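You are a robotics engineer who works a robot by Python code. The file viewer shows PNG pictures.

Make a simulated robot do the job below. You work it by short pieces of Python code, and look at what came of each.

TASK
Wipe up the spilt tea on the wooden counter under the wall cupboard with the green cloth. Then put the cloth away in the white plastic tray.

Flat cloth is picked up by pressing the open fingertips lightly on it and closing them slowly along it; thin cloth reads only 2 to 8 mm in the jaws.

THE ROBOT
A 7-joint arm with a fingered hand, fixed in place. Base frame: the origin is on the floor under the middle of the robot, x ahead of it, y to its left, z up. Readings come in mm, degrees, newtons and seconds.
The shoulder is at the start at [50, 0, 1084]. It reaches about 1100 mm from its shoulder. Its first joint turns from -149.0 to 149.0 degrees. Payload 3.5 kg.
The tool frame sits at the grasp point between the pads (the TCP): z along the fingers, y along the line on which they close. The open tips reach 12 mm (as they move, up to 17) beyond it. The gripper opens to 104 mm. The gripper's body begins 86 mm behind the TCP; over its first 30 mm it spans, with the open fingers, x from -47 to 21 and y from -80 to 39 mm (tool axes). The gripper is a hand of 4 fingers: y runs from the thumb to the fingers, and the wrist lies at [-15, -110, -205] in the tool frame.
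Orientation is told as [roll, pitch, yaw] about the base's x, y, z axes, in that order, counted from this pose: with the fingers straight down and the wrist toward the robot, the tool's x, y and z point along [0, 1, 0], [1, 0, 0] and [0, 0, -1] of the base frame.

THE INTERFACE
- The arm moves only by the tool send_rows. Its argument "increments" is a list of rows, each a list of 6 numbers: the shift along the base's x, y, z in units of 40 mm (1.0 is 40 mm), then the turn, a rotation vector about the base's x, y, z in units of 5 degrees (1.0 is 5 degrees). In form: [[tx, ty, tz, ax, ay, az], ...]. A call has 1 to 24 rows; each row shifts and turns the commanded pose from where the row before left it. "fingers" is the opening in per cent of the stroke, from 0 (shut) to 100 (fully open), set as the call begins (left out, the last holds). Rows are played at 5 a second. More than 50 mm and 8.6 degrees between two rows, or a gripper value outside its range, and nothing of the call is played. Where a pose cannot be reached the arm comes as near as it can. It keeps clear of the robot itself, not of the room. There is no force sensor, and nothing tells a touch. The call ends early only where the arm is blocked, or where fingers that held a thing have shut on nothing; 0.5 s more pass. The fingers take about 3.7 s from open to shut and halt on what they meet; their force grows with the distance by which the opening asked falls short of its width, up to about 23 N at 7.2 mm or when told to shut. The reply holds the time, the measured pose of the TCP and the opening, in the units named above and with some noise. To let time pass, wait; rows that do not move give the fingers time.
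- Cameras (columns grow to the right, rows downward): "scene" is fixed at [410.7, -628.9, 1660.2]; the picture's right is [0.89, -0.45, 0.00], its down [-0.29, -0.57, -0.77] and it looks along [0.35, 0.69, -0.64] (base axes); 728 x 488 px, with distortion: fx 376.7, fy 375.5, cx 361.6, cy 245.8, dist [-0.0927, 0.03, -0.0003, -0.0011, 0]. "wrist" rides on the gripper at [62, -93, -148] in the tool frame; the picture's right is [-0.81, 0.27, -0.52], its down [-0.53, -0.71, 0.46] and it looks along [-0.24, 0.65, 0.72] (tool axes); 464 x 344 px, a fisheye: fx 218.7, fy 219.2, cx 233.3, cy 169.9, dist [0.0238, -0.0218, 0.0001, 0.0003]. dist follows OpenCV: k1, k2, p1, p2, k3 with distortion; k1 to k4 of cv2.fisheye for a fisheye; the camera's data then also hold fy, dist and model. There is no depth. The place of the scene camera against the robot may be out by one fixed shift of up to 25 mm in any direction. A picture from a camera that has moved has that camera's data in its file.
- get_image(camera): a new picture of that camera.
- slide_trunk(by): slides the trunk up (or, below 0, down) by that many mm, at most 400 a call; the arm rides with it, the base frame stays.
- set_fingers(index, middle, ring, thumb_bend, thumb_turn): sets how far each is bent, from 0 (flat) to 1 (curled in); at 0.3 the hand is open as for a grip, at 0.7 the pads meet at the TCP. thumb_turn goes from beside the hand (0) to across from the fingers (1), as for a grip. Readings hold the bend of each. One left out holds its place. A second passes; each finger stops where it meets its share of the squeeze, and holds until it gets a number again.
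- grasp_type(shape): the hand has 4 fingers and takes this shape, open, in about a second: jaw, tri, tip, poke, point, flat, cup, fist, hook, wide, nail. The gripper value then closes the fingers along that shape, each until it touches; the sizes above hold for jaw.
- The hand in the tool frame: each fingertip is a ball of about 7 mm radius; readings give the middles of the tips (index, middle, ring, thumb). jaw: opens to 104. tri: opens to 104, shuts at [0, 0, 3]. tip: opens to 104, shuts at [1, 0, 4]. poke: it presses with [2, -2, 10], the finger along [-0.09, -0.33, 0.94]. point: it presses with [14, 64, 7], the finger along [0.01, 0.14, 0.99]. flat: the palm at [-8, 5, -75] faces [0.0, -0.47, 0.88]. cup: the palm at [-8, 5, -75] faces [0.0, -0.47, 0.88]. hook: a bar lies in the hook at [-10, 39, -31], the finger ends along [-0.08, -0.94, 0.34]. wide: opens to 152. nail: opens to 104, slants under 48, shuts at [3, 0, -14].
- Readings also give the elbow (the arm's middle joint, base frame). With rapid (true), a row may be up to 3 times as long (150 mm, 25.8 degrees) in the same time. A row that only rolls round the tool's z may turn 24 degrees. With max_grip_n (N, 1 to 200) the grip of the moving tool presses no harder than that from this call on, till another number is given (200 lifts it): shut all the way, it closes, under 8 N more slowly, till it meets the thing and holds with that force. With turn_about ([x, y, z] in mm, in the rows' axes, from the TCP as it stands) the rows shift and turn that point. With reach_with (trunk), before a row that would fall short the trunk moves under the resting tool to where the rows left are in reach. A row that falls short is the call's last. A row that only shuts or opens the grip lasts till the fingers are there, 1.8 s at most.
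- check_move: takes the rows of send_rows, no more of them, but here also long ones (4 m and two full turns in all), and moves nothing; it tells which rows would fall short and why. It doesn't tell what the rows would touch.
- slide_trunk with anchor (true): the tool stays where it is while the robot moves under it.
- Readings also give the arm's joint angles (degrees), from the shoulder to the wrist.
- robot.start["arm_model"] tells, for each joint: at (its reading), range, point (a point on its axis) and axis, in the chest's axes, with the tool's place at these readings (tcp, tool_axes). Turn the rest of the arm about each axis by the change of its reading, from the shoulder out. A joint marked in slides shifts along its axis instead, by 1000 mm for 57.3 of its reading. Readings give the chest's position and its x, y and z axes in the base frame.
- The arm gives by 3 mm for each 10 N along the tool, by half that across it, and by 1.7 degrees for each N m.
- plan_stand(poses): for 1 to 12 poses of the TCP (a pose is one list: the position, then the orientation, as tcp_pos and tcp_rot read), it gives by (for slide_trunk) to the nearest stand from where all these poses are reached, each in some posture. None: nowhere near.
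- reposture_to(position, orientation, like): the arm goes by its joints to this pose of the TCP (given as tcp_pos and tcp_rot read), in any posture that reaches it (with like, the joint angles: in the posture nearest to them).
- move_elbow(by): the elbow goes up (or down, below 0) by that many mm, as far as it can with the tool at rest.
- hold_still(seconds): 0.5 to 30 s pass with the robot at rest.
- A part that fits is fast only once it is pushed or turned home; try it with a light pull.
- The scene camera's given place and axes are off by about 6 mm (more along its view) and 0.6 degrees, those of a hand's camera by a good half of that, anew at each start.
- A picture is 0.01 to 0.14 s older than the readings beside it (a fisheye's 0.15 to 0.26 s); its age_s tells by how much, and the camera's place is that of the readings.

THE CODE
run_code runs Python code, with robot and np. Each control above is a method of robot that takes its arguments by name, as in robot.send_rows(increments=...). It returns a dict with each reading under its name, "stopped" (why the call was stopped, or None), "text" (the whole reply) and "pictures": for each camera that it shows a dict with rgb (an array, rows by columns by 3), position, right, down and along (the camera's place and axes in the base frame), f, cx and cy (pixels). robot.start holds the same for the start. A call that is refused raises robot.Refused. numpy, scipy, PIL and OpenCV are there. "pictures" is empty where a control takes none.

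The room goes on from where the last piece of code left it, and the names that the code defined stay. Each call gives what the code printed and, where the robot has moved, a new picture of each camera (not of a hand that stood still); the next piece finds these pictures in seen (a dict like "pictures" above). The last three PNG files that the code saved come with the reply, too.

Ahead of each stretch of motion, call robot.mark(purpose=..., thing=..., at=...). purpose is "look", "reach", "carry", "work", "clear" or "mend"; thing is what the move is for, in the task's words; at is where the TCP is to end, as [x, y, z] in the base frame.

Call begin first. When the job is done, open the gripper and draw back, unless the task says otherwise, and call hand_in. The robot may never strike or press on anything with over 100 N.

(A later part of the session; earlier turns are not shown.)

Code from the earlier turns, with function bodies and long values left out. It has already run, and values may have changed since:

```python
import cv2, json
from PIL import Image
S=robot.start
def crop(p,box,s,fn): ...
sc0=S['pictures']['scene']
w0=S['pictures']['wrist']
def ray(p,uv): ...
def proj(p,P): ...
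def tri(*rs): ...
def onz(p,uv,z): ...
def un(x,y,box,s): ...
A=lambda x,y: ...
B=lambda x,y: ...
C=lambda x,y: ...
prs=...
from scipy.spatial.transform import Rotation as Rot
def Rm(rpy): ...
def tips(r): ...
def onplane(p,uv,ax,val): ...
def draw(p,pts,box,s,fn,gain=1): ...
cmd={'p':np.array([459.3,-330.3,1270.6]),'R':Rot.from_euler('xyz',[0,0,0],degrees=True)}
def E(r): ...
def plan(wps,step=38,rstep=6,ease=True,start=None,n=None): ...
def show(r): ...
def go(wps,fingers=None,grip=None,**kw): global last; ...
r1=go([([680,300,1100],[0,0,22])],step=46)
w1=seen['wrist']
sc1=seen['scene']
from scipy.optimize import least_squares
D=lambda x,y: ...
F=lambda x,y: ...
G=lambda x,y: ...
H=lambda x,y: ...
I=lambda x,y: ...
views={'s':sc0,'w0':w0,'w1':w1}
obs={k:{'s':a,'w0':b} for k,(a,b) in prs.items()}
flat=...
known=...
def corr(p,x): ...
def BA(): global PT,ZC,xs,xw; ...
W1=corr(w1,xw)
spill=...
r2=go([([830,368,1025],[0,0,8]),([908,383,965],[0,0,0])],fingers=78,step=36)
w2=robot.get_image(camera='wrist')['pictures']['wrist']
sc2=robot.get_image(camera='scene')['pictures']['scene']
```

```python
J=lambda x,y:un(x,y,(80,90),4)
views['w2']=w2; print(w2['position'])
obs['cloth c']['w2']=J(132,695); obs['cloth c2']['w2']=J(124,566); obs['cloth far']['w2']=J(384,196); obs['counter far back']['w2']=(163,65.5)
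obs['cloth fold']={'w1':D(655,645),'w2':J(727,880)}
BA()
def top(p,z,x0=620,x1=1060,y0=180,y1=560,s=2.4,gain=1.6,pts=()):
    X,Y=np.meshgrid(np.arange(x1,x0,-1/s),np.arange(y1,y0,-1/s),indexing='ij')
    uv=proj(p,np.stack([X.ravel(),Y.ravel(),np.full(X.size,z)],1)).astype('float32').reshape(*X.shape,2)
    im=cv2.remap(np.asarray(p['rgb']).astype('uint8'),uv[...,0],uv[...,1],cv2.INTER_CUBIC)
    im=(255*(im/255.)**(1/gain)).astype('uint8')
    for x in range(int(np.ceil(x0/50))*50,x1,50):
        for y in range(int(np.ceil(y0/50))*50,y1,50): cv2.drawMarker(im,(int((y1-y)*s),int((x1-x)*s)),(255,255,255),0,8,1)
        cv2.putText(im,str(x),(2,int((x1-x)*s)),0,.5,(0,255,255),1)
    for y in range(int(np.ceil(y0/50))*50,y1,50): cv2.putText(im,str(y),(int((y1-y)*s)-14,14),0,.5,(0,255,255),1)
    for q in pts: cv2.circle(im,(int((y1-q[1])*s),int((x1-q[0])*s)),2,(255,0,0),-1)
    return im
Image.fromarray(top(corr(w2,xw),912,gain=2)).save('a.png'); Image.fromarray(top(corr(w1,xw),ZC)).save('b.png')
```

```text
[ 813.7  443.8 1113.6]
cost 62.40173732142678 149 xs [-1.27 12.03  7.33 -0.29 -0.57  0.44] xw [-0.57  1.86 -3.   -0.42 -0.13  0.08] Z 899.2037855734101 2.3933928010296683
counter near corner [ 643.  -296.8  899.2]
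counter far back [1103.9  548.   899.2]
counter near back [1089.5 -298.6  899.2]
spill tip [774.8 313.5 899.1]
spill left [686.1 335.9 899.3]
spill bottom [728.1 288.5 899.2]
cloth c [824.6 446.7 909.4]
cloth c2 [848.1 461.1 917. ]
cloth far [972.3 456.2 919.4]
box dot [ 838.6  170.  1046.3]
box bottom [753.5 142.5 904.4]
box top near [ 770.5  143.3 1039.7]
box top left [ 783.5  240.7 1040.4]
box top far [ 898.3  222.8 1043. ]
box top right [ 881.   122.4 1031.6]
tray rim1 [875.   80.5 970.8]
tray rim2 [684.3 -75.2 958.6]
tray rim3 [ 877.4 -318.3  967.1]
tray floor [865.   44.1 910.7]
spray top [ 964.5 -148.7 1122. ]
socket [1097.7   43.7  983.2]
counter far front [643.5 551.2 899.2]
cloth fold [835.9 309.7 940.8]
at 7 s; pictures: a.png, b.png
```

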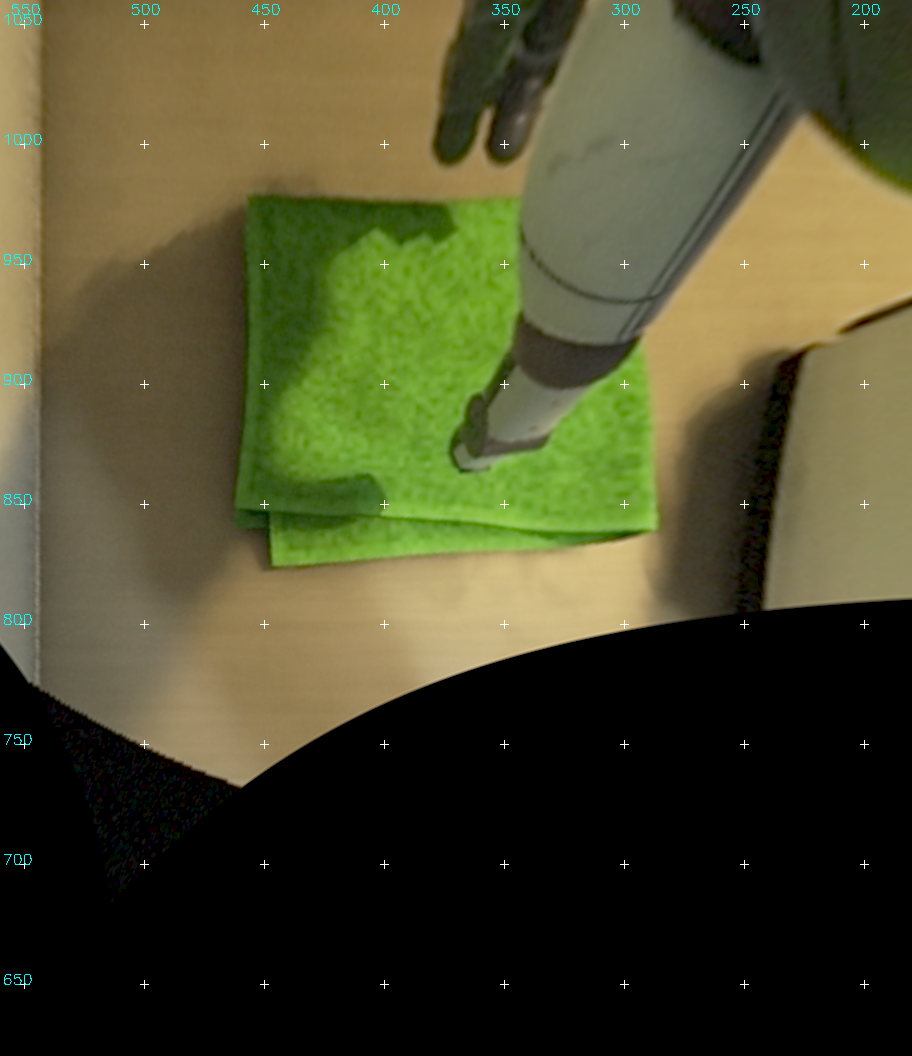

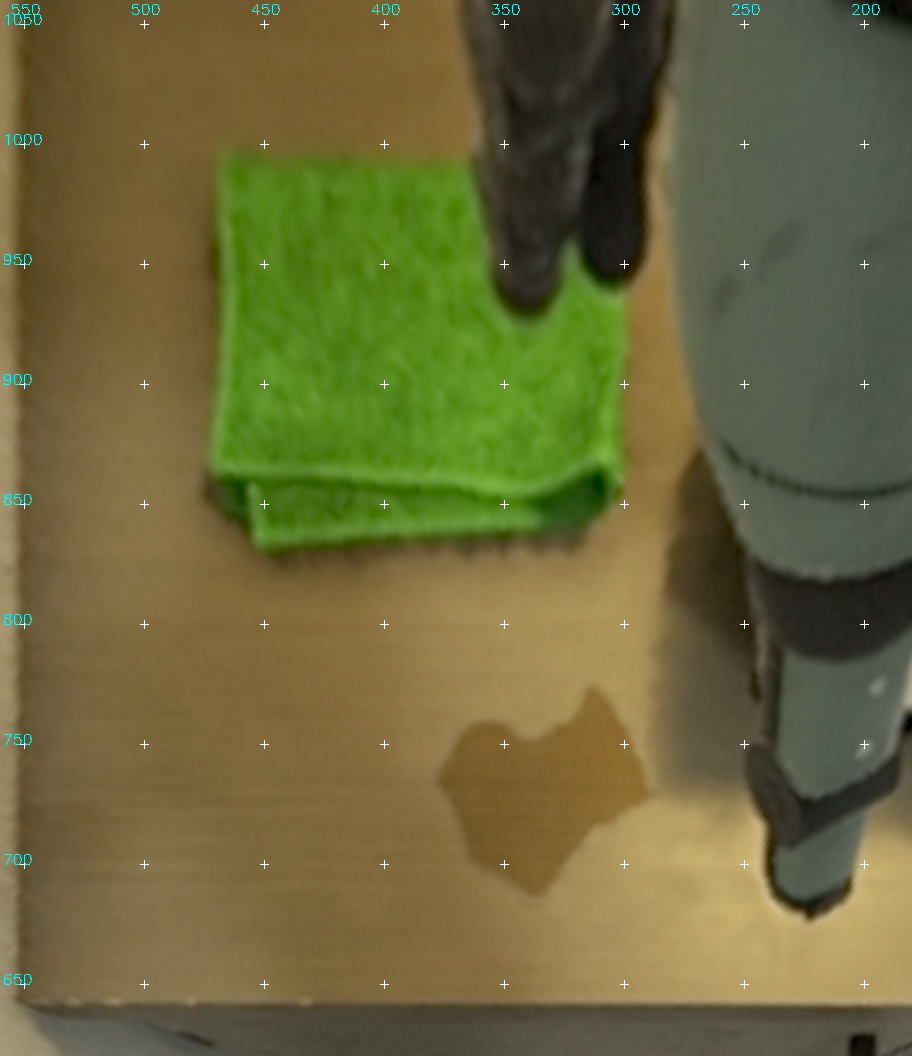

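```python
robot.mark(purpose='reach',thing='green cloth',at=[910,381,920])
r3=go([([911,381,920],None)],step=11)
def look(tag=''):
    w=robot.get_image(camera='wrist'); s=robot.get_image(camera='scene')
    return w['pictures']['wrist'],s['pictures']['scene']
def gcrop(p,box,s,fn,g=1.6):
    q=dict(p); q['rgb']=255*(np.asarray(p['rgb'])/255.)**(1/g); crop(q,box,s,fn)
w3,sc3=look(); print(w3['position'])
gcrop(w3,(60,60,340,344),4,'a.png'); crop(sc3,(300,140,420,240),8,'c.png')
```

```text
rows 6 cmd [911. 381. 920.]
{'stopped': None, 'clock': 8.9, 'tcp_pos': [910.2, 378.9, 922.3], 'tcp_rot': [-0.1, -0.1, 0.0], 'opening': 81.3, 'bend': [0.39, 0.39, 0.39, 0.38, 0.98], 'fingertips': [[5.7, 47.6, 4.6], [-10.9, 47.7, 4.2], [-26.7, 47.7, 0.7], [-0.2, -49.2, 3.2]], 'joint angles': [-25.9, 93.0, 13.6, 11.3, -17.7, -60.1, 30.2], 'chest position': [-1.4, 0.1, 1084.1]}
[ 816.5  441.9 1070.4]
at 9 s; pictures: scene, wrist, a.png, c.png
```

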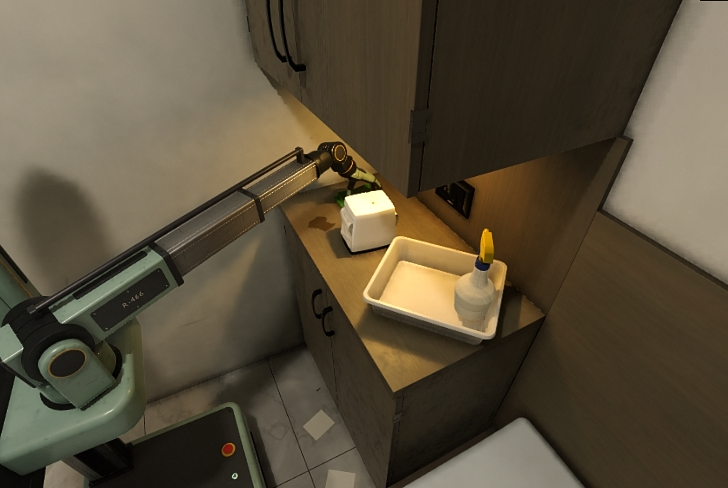

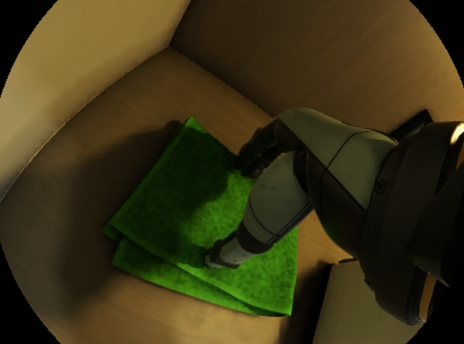

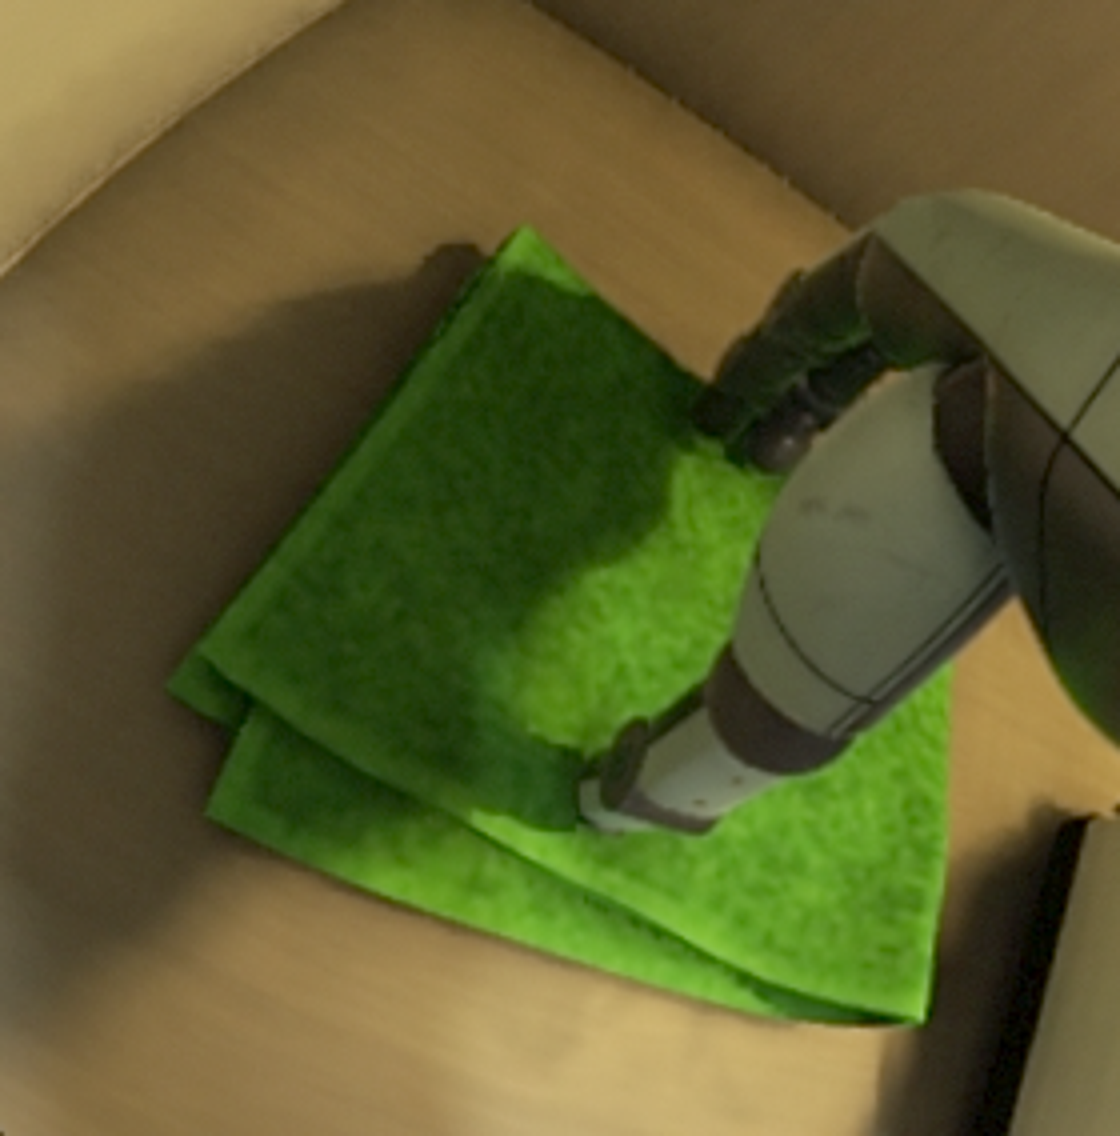

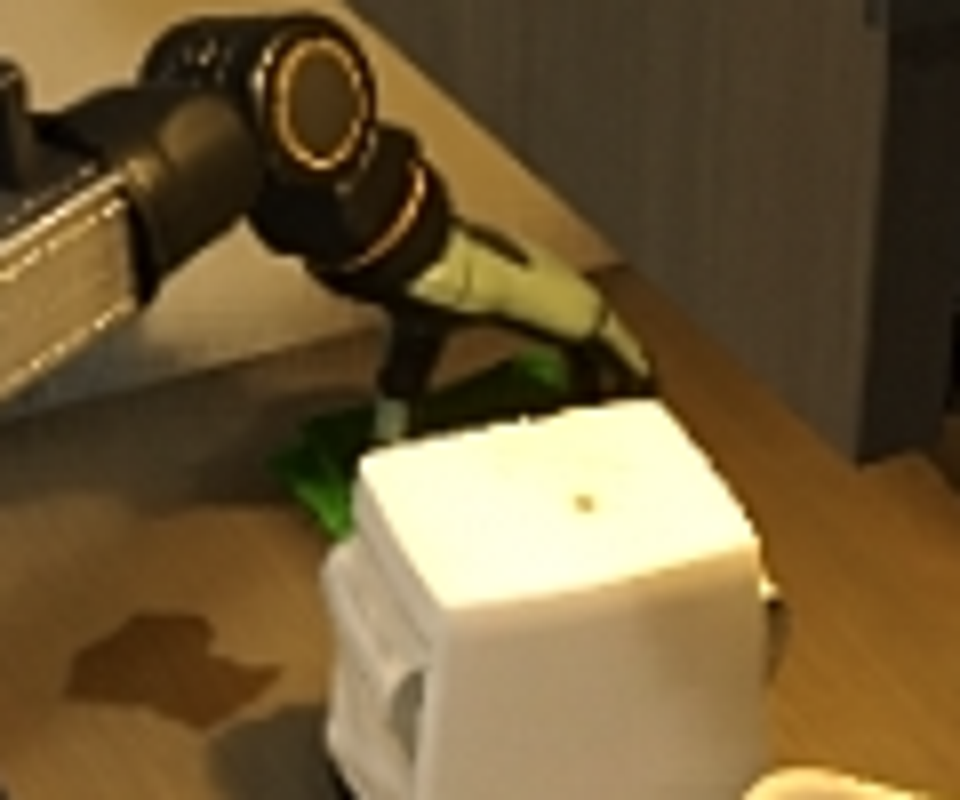

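```python
r4=go([([911,381,915],None)],step=3,ease=False)
w4,sc4=look(); print(w4['position'])
gcrop(w4,(60,60,340,344),4,'a.png')
```

```text
rows 2 cmd [911. 381. 915.]
{'stopped': None, 'clock': 9.8, 'tcp_pos': [910.6, 380.4, 919.8], 'tcp_rot': [-0.1, -0.2, 0.0], 'opening': 80.6, 'bend': [0.39, 0.39, 0.39, 0.39, 0.98], 'fingertips': [[5.7, 47.6, 4.6], [-11.3, 47.6, 3.0], [-26.7, 47.7, 0.7], [-0.2, -49.2, 3.2]], 'joint angles': [-25.9, 92.8, 13.6, 11.3, -17.8, -59.7, 30.3], 'chest position': [-1.8, 1.5, 1083.3]}
[ 817.5  442.  1067.3]
at 10 s; pictures: scene, wrist, a.png
```

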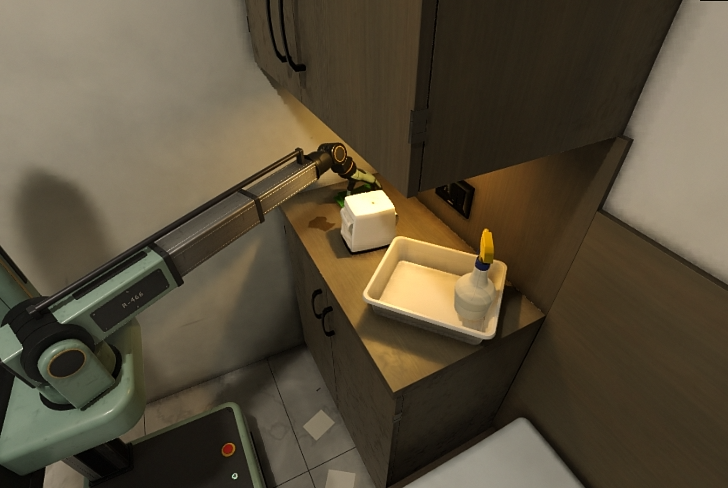

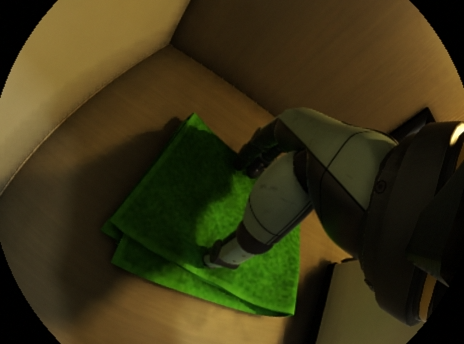

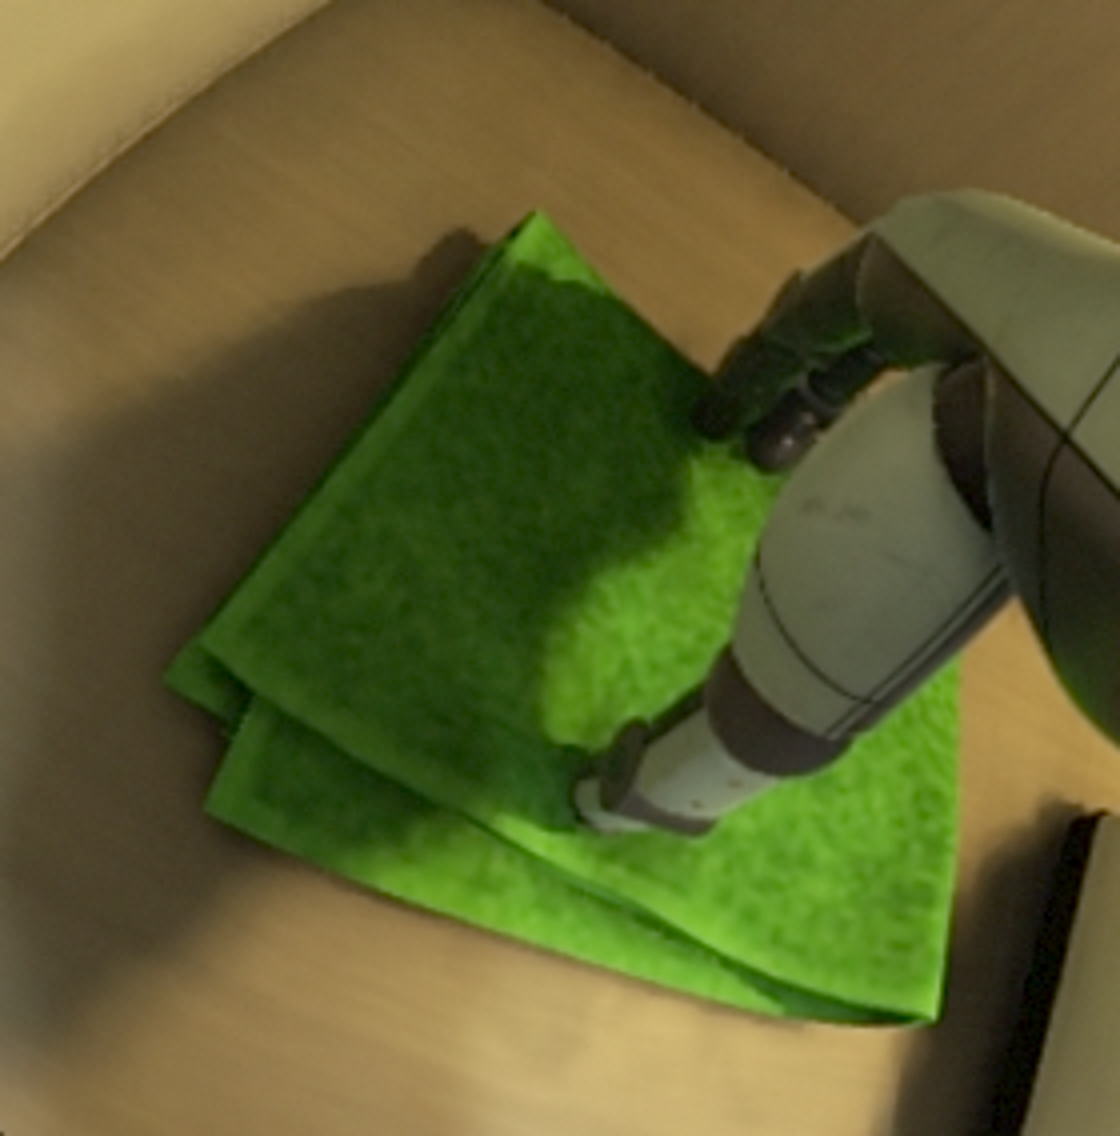

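```python
robot.mark(purpose='reach',thing='green cloth',at=[911,381,918])
rows=[[0,0,.5/40,0,0,0]]*3+[[0]*6]*14
r5=robot.send_rows(increments=rows,fingers=0); cmd['p']=cmd['p']+[0,0,1.5]; show(r5)
w5,sc5=look()
gcrop(w5,(60,60,340,344),4,'a.png'); crop(sc5,(300,140,420,240),8,'c.png')
```

```text
{'stopped': None, 'clock': 16.9, 'tcp_pos': [910.1, 378.8, 921.3], 'tcp_rot': [-0.1, 0.1, 0.1], 'opening': 0.0, 'bend': [0.71, 0.71, 0.71, 0.58, 1.0], 'fingertips': [[7.4, 2.0, 4.2], [-11.3, 0.8, 4.9], [-28.0, 1.3, 1.1], [-0.8, -25.3, 4.1]], 'joint angles': [-25.9, 92.9, 13.6, 11.4, -17.6, -60.2, 30.1], 'chest position': [-1.7, 1.4, 1083.2]}
at 17 s; pictures: scene, wrist, a.png, c.png
```

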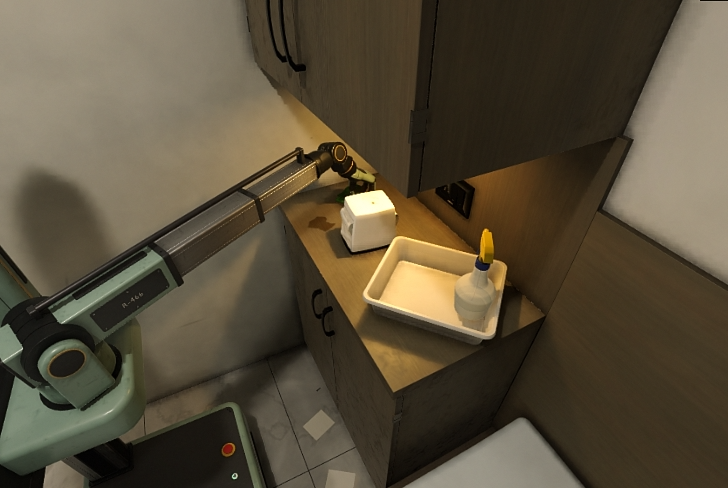

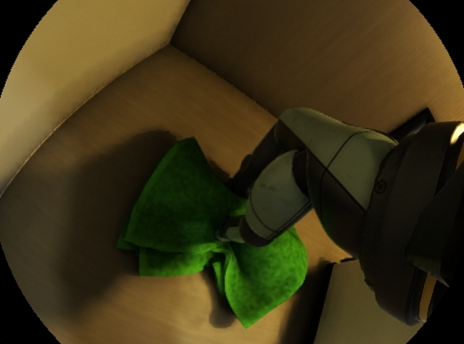

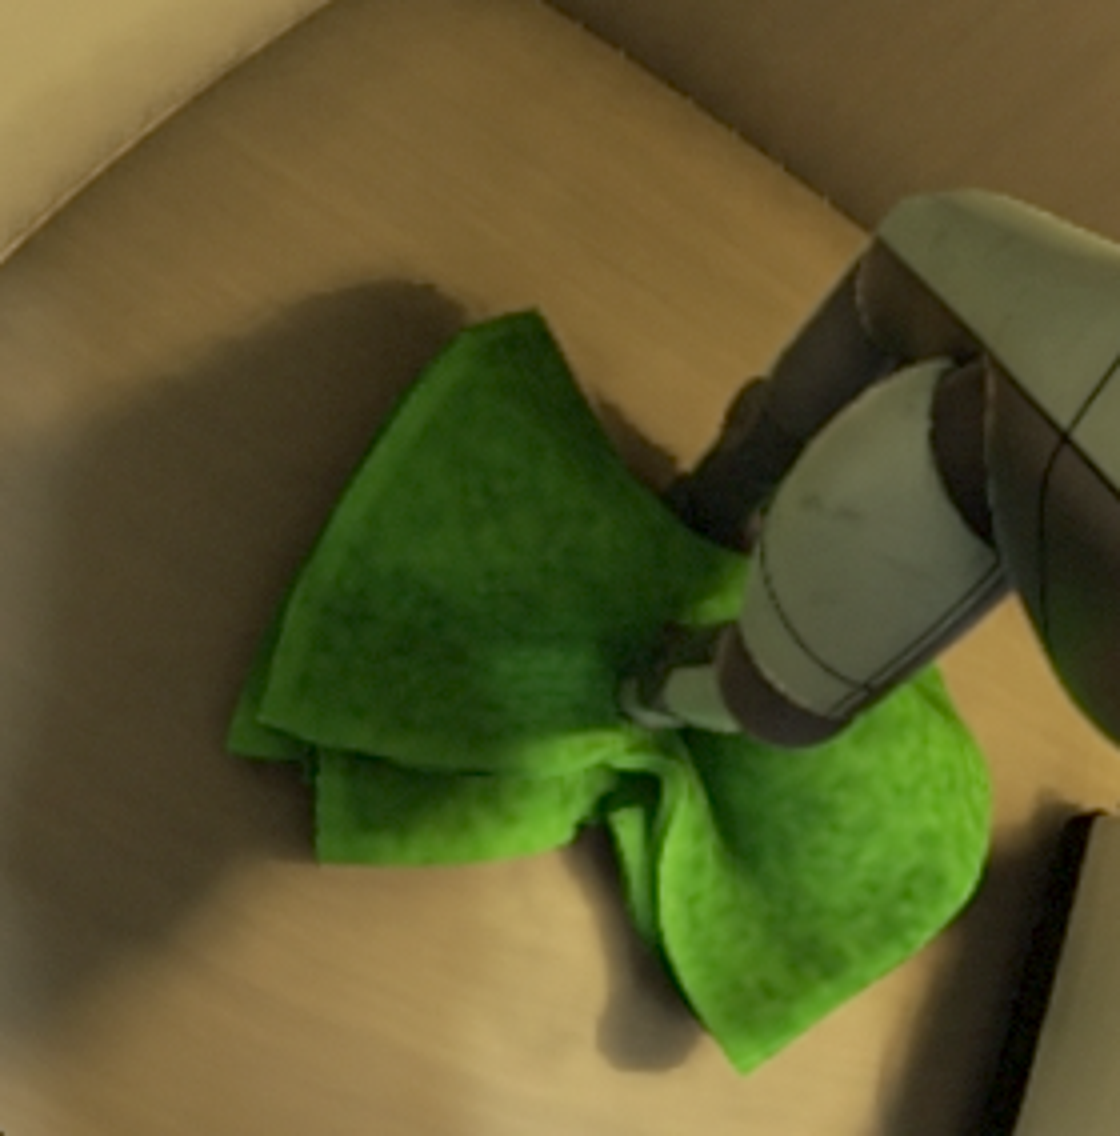

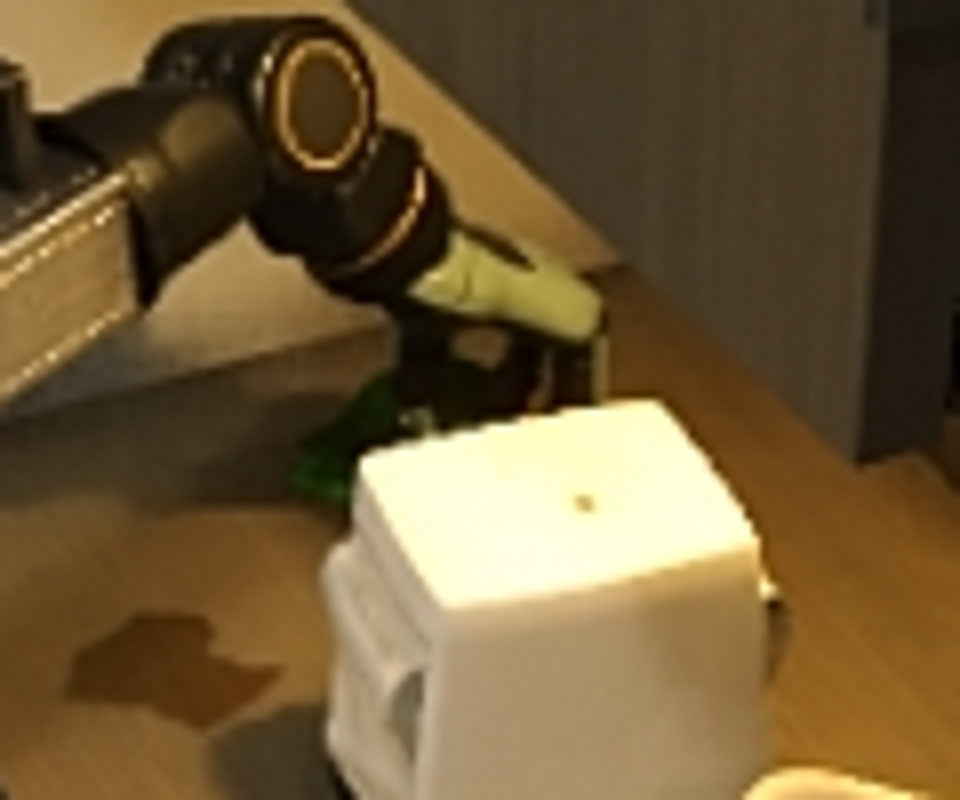

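```python
robot.mark(purpose='carry',thing='green cloth',at=[825,352,945])
r6=go([([906,380,945],None),([870,368,958],None),([825,352,945],None)],step=17)
w6,sc6=look()
gcrop(w6,(60,60,340,344),4,'a.png'); crop(sc6,(280,160,400,260),8,'c.png')
print(onz(corr(sc0,xs),A(487,565),ZC))
```

```text
rows 9 cmd [825. 352. 945.]
{'stopped': None, 'clock': 19.1, 'tcp_pos': [825.9, 351.6, 946.0], 'tcp_rot': [-0.2, -0.1, -0.1], 'opening': 0.0, 'bend': [0.7, 0.71, 0.71, 0.58, 1.0], 'fingertips': [[7.4, 2.0, 4.2], [-10.4, 2.4, 5.1], [-28.0, 1.3, 1.1], [-0.8, -25.3, 4.1]], 'joint angles': [-26.8, 95.2, 11.1, 8.9, -17.9, -62.4, 30.5], 'chest position': [0.2, -0.3, 1083.4]}
[767.8 252.3 899.2]
at 19 s; pictures: scene, wrist, a.png, c.png
```

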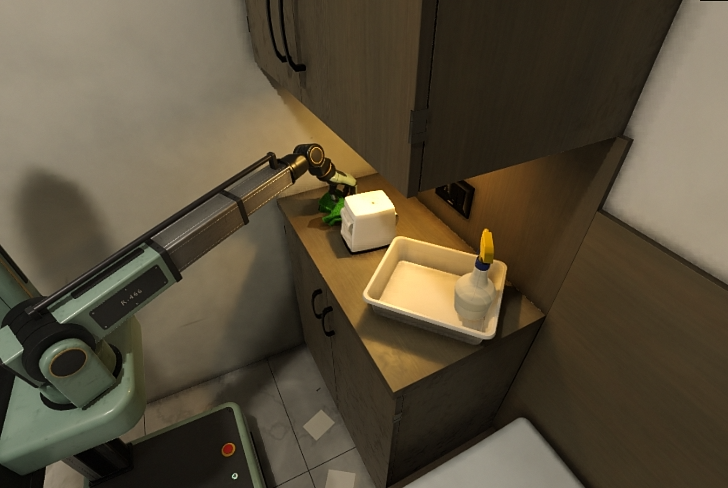

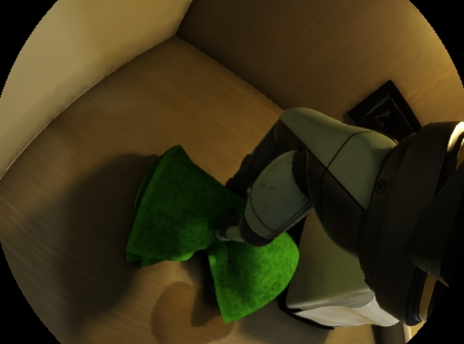

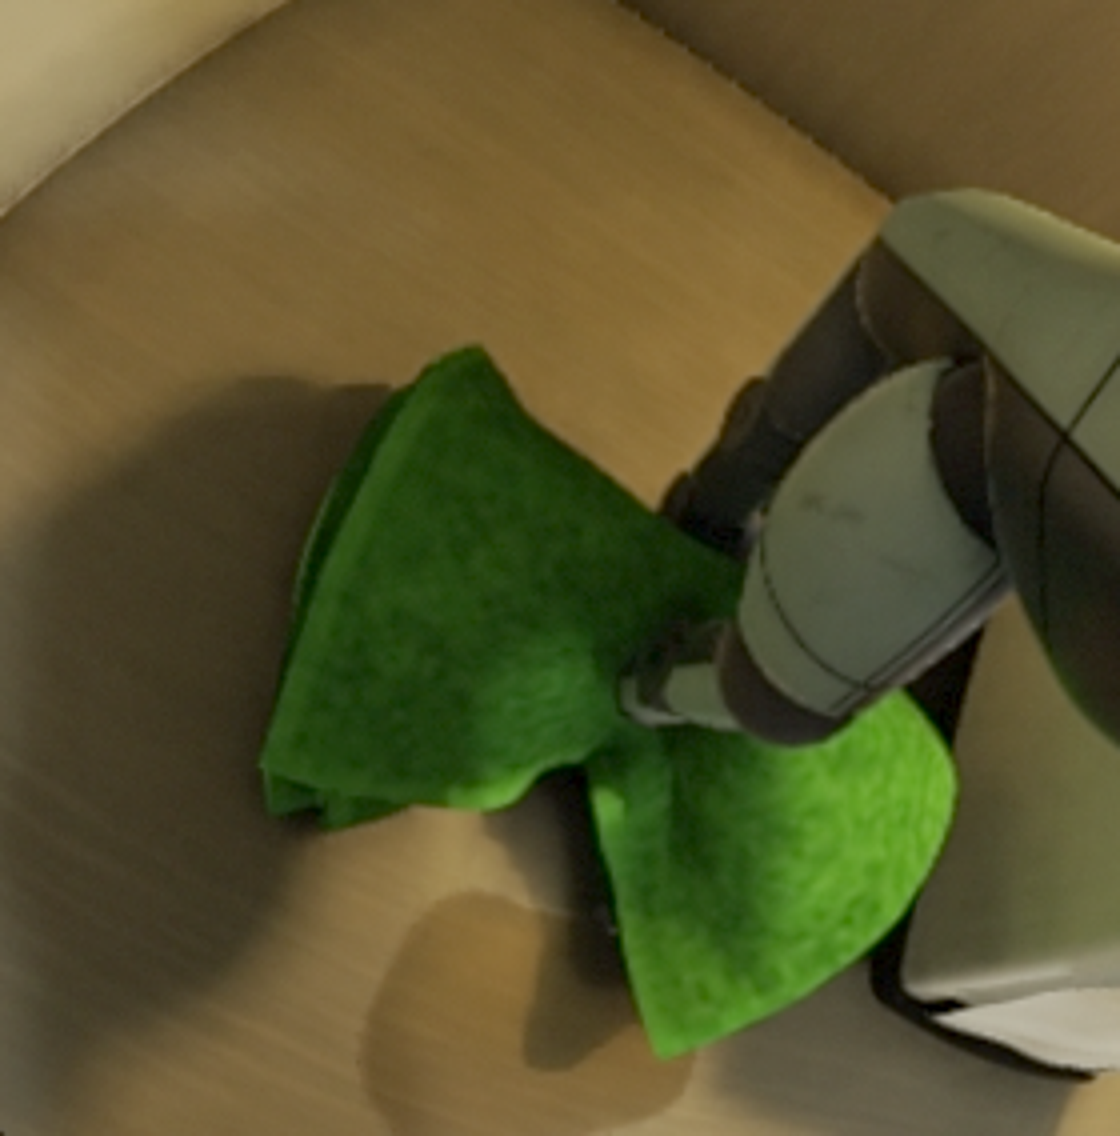

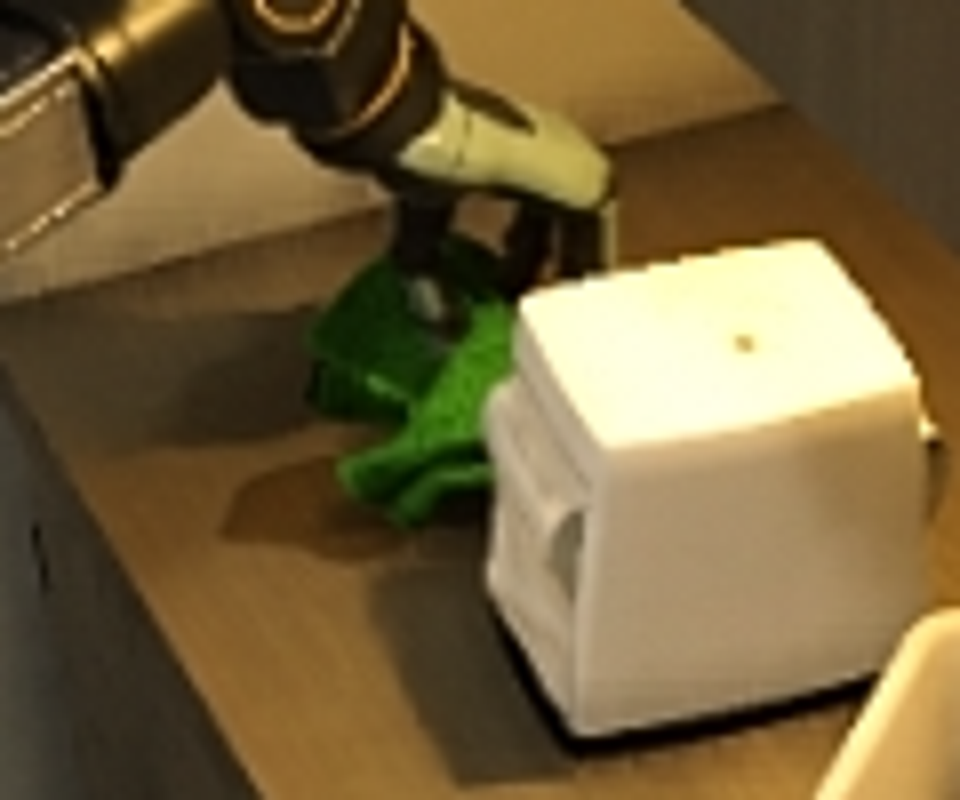

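```python
robot.mark(purpose='work',thing='spilt tea',at=[685,342,920])
r7=go([([812,346,925],None),([795,343,919],None),([740,342,919],None),([685,342,919],None)],step=12)
w7,sc7=look()
gcrop(w7,(60,60,340,344),4,'a.png'); crop(sc7,(270,160,390,260),8,'c.png')
```

```text
rows 15 cmd [685. 342. 919.]
{'stopped': None, 'clock': 22.6, 'tcp_pos': [686.3, 340.7, 924.7], 'tcp_rot': [0.0, -0.3, 0.0], 'opening': 0.0, 'bend': [0.7, 0.71, 0.71, 0.59, 1.0], 'fingertips': [[7.4, 2.0, 4.2], [-8.9, 1.8, 4.6], [-28.0, 1.3, 1.1], [-0.7, -24.3, 3.5]], 'joint angles': [-31.7, 94.2, 7.3, 5.3, -20.8, -62.9, 36.0], 'chest position': [-0.5, 0.1, 1083.2]}
at 23 s; pictures: scene, wrist, a.png, c.png
```

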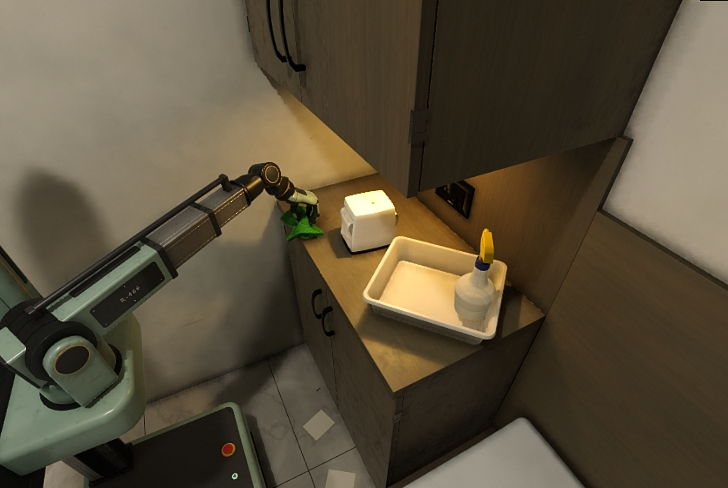

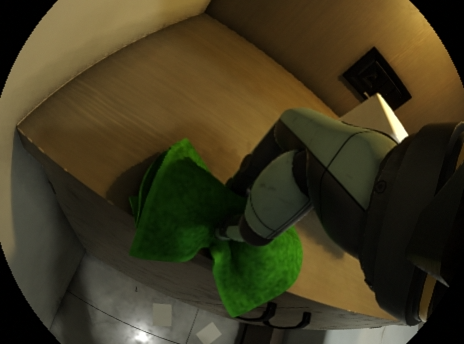

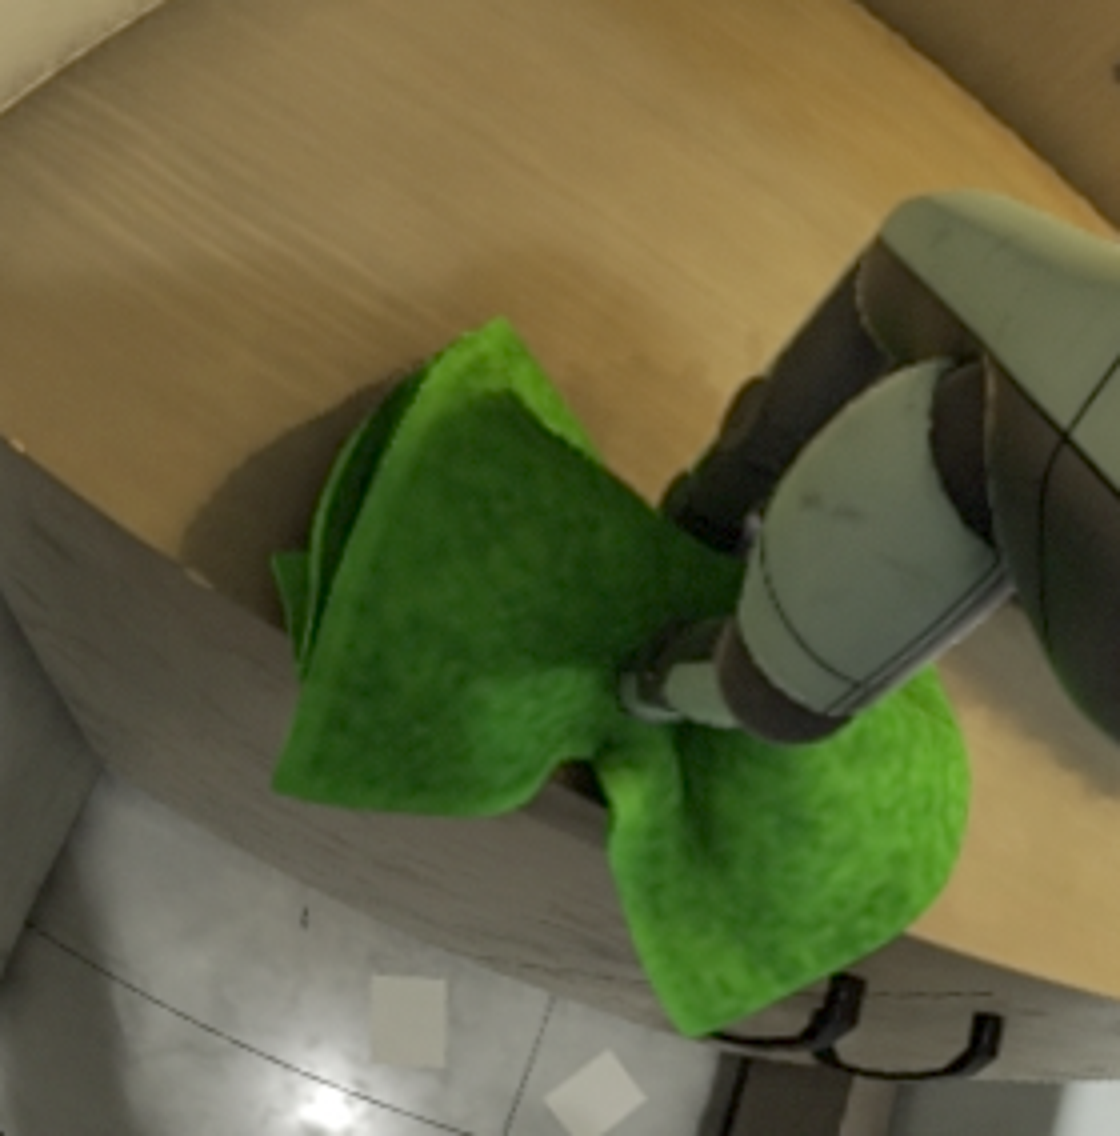

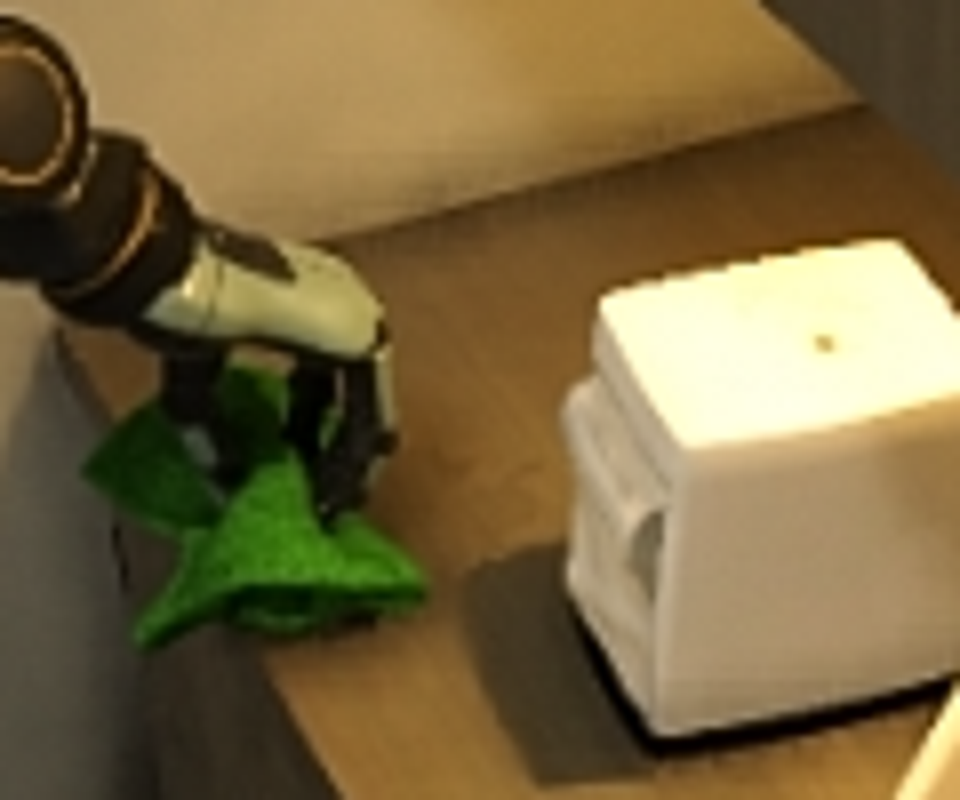

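```python
robot.mark(purpose='work',thing='spilt tea',at=[820,352,920])
r8=go([([690,360,920],None),([730,367,920],None),([785,365,920],None),([820,352,920],None)],step=12)
w8,sc8=look()
gcrop(w8,(60,60,340,344),4,'a.png'); crop(sc8,(270,160,390,260),8,'c.png')
```

```text
rows 15 cmd [820. 352. 920.]
{'stopped': None, 'clock': 26.3, 'tcp_pos': [819.1, 350.7, 923.7], 'tcp_rot': [0.0, 0.2, 0.0], 'opening': 0.0, 'bend': [0.7, 0.71, 0.71, 0.58, 1.0], 'fingertips': [[7.4, 2.0, 4.2], [-8.9, 1.8, 4.6], [-28.0, 1.3, 1.1], [0.0, -24.2, 3.9]], 'joint angles': [-27.0, 93.6, 10.8, 8.8, -18.0, -61.1, 31.1], 'chest position': [-0.7, 0.4, 1083.2]}
at 26 s; pictures: scene, wrist, a.png, c.png
```

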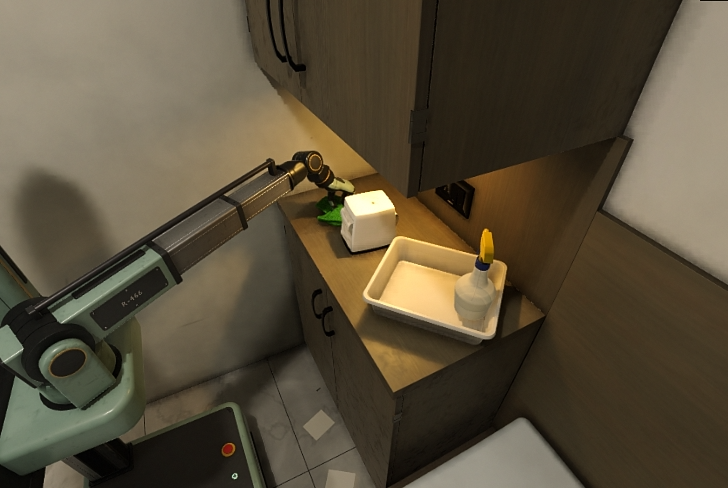

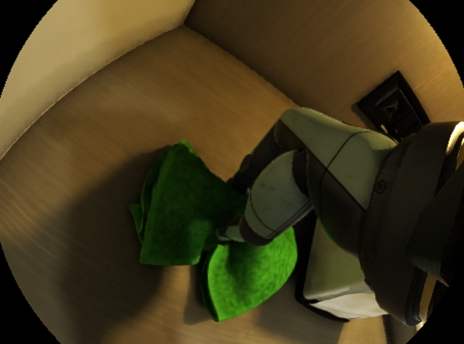

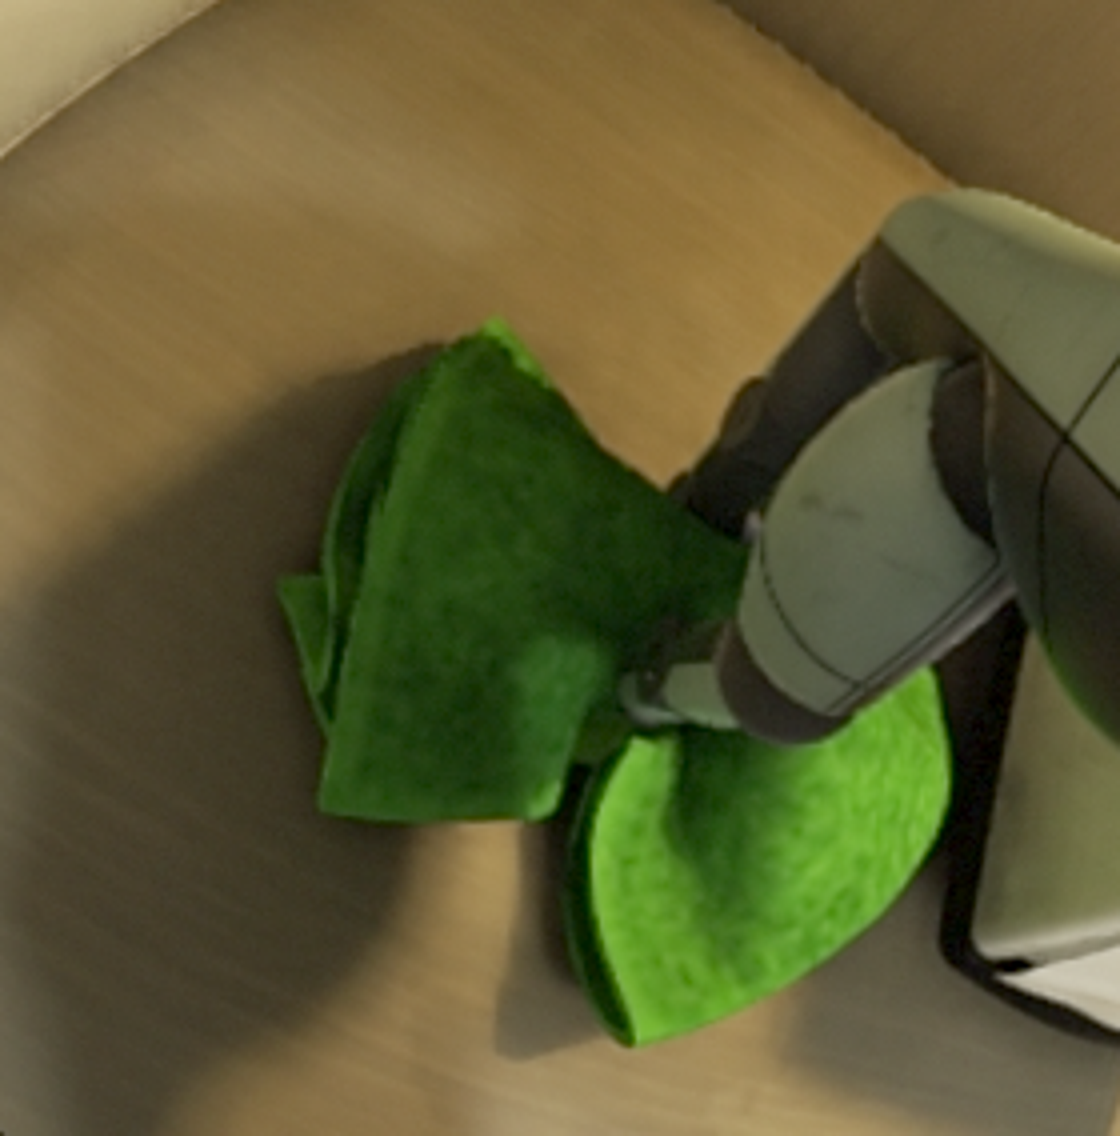

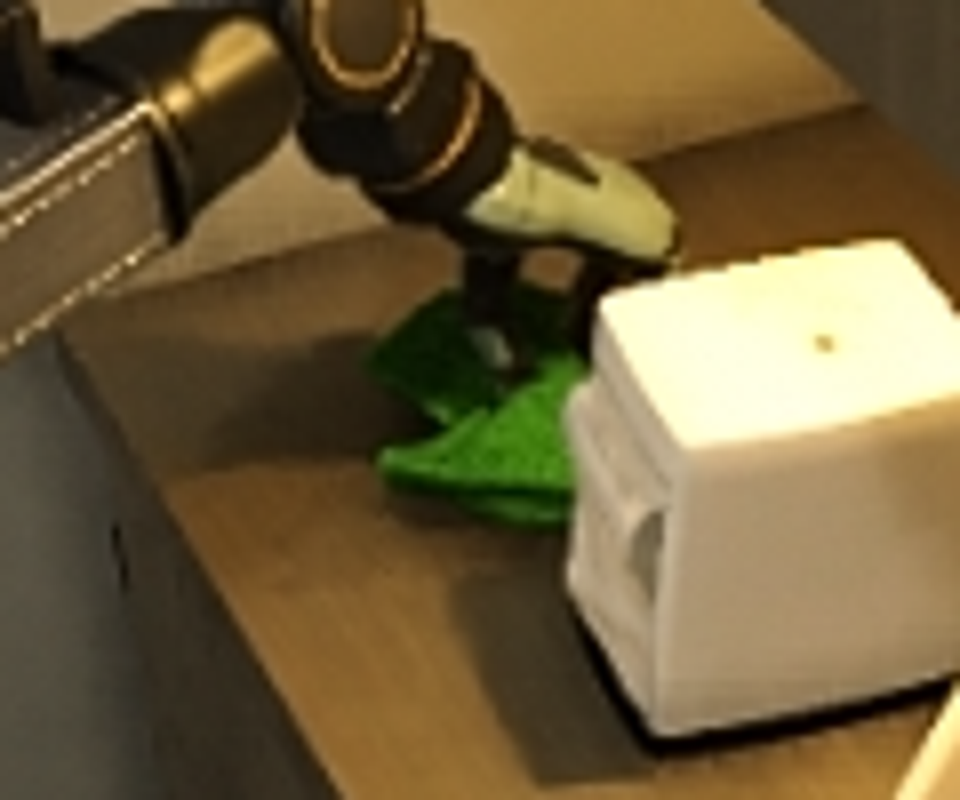

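```python
def avg(cam,n=6):
    ps=[robot.get_image(camera=cam)['pictures'][cam] for i in range(n)]
    q=dict(ps[-1]); q['rgb']=np.mean([np.asarray(p['rgb'],float) for p in ps],0); q['position']=np.mean([p['position'] for p in ps],0); return q
wa=avg('wrist',4); sa=avg('scene',4)
kw=dict(x0=630,x1=860,y0=220,y1=440,s=2.6,gain=1.3,pts=spill-[3,1.5,0])
Image.fromarray(np.vstack([np.hstack([top(corr(wa,xw),ZC,**kw),top(corr(w6,xw),ZC,**kw)]),np.hstack([top(corr(sa,xs),ZC,**kw),top(corr(sc6,xs),ZC,**kw)])])).save('a.png')
def sat(p):
    q=dict(p); a=cv2.GaussianBlur(np.asarray(p['rgb'],float),(0,0),.8); v=(a[...,1]+1)/(a[...,0]+1)
    q['rgb']=np.repeat(np.clip((v-.55)/.3*255,0,255)[...,None],3,2); return q
kw['gain']=1
Image.fromarray(np.vstack([np.hstack([top(corr(sat(wa),xw),ZC,**kw),top(corr(sat(w6),xw),ZC,**kw)]),np.hstack([top(corr(sat(sa),xs),ZC,**kw),top(corr(sat(sc6),xs),ZC,**kw)])])).save('b.png')
```

```text
at 26 s; pictures: a.png, b.png
```

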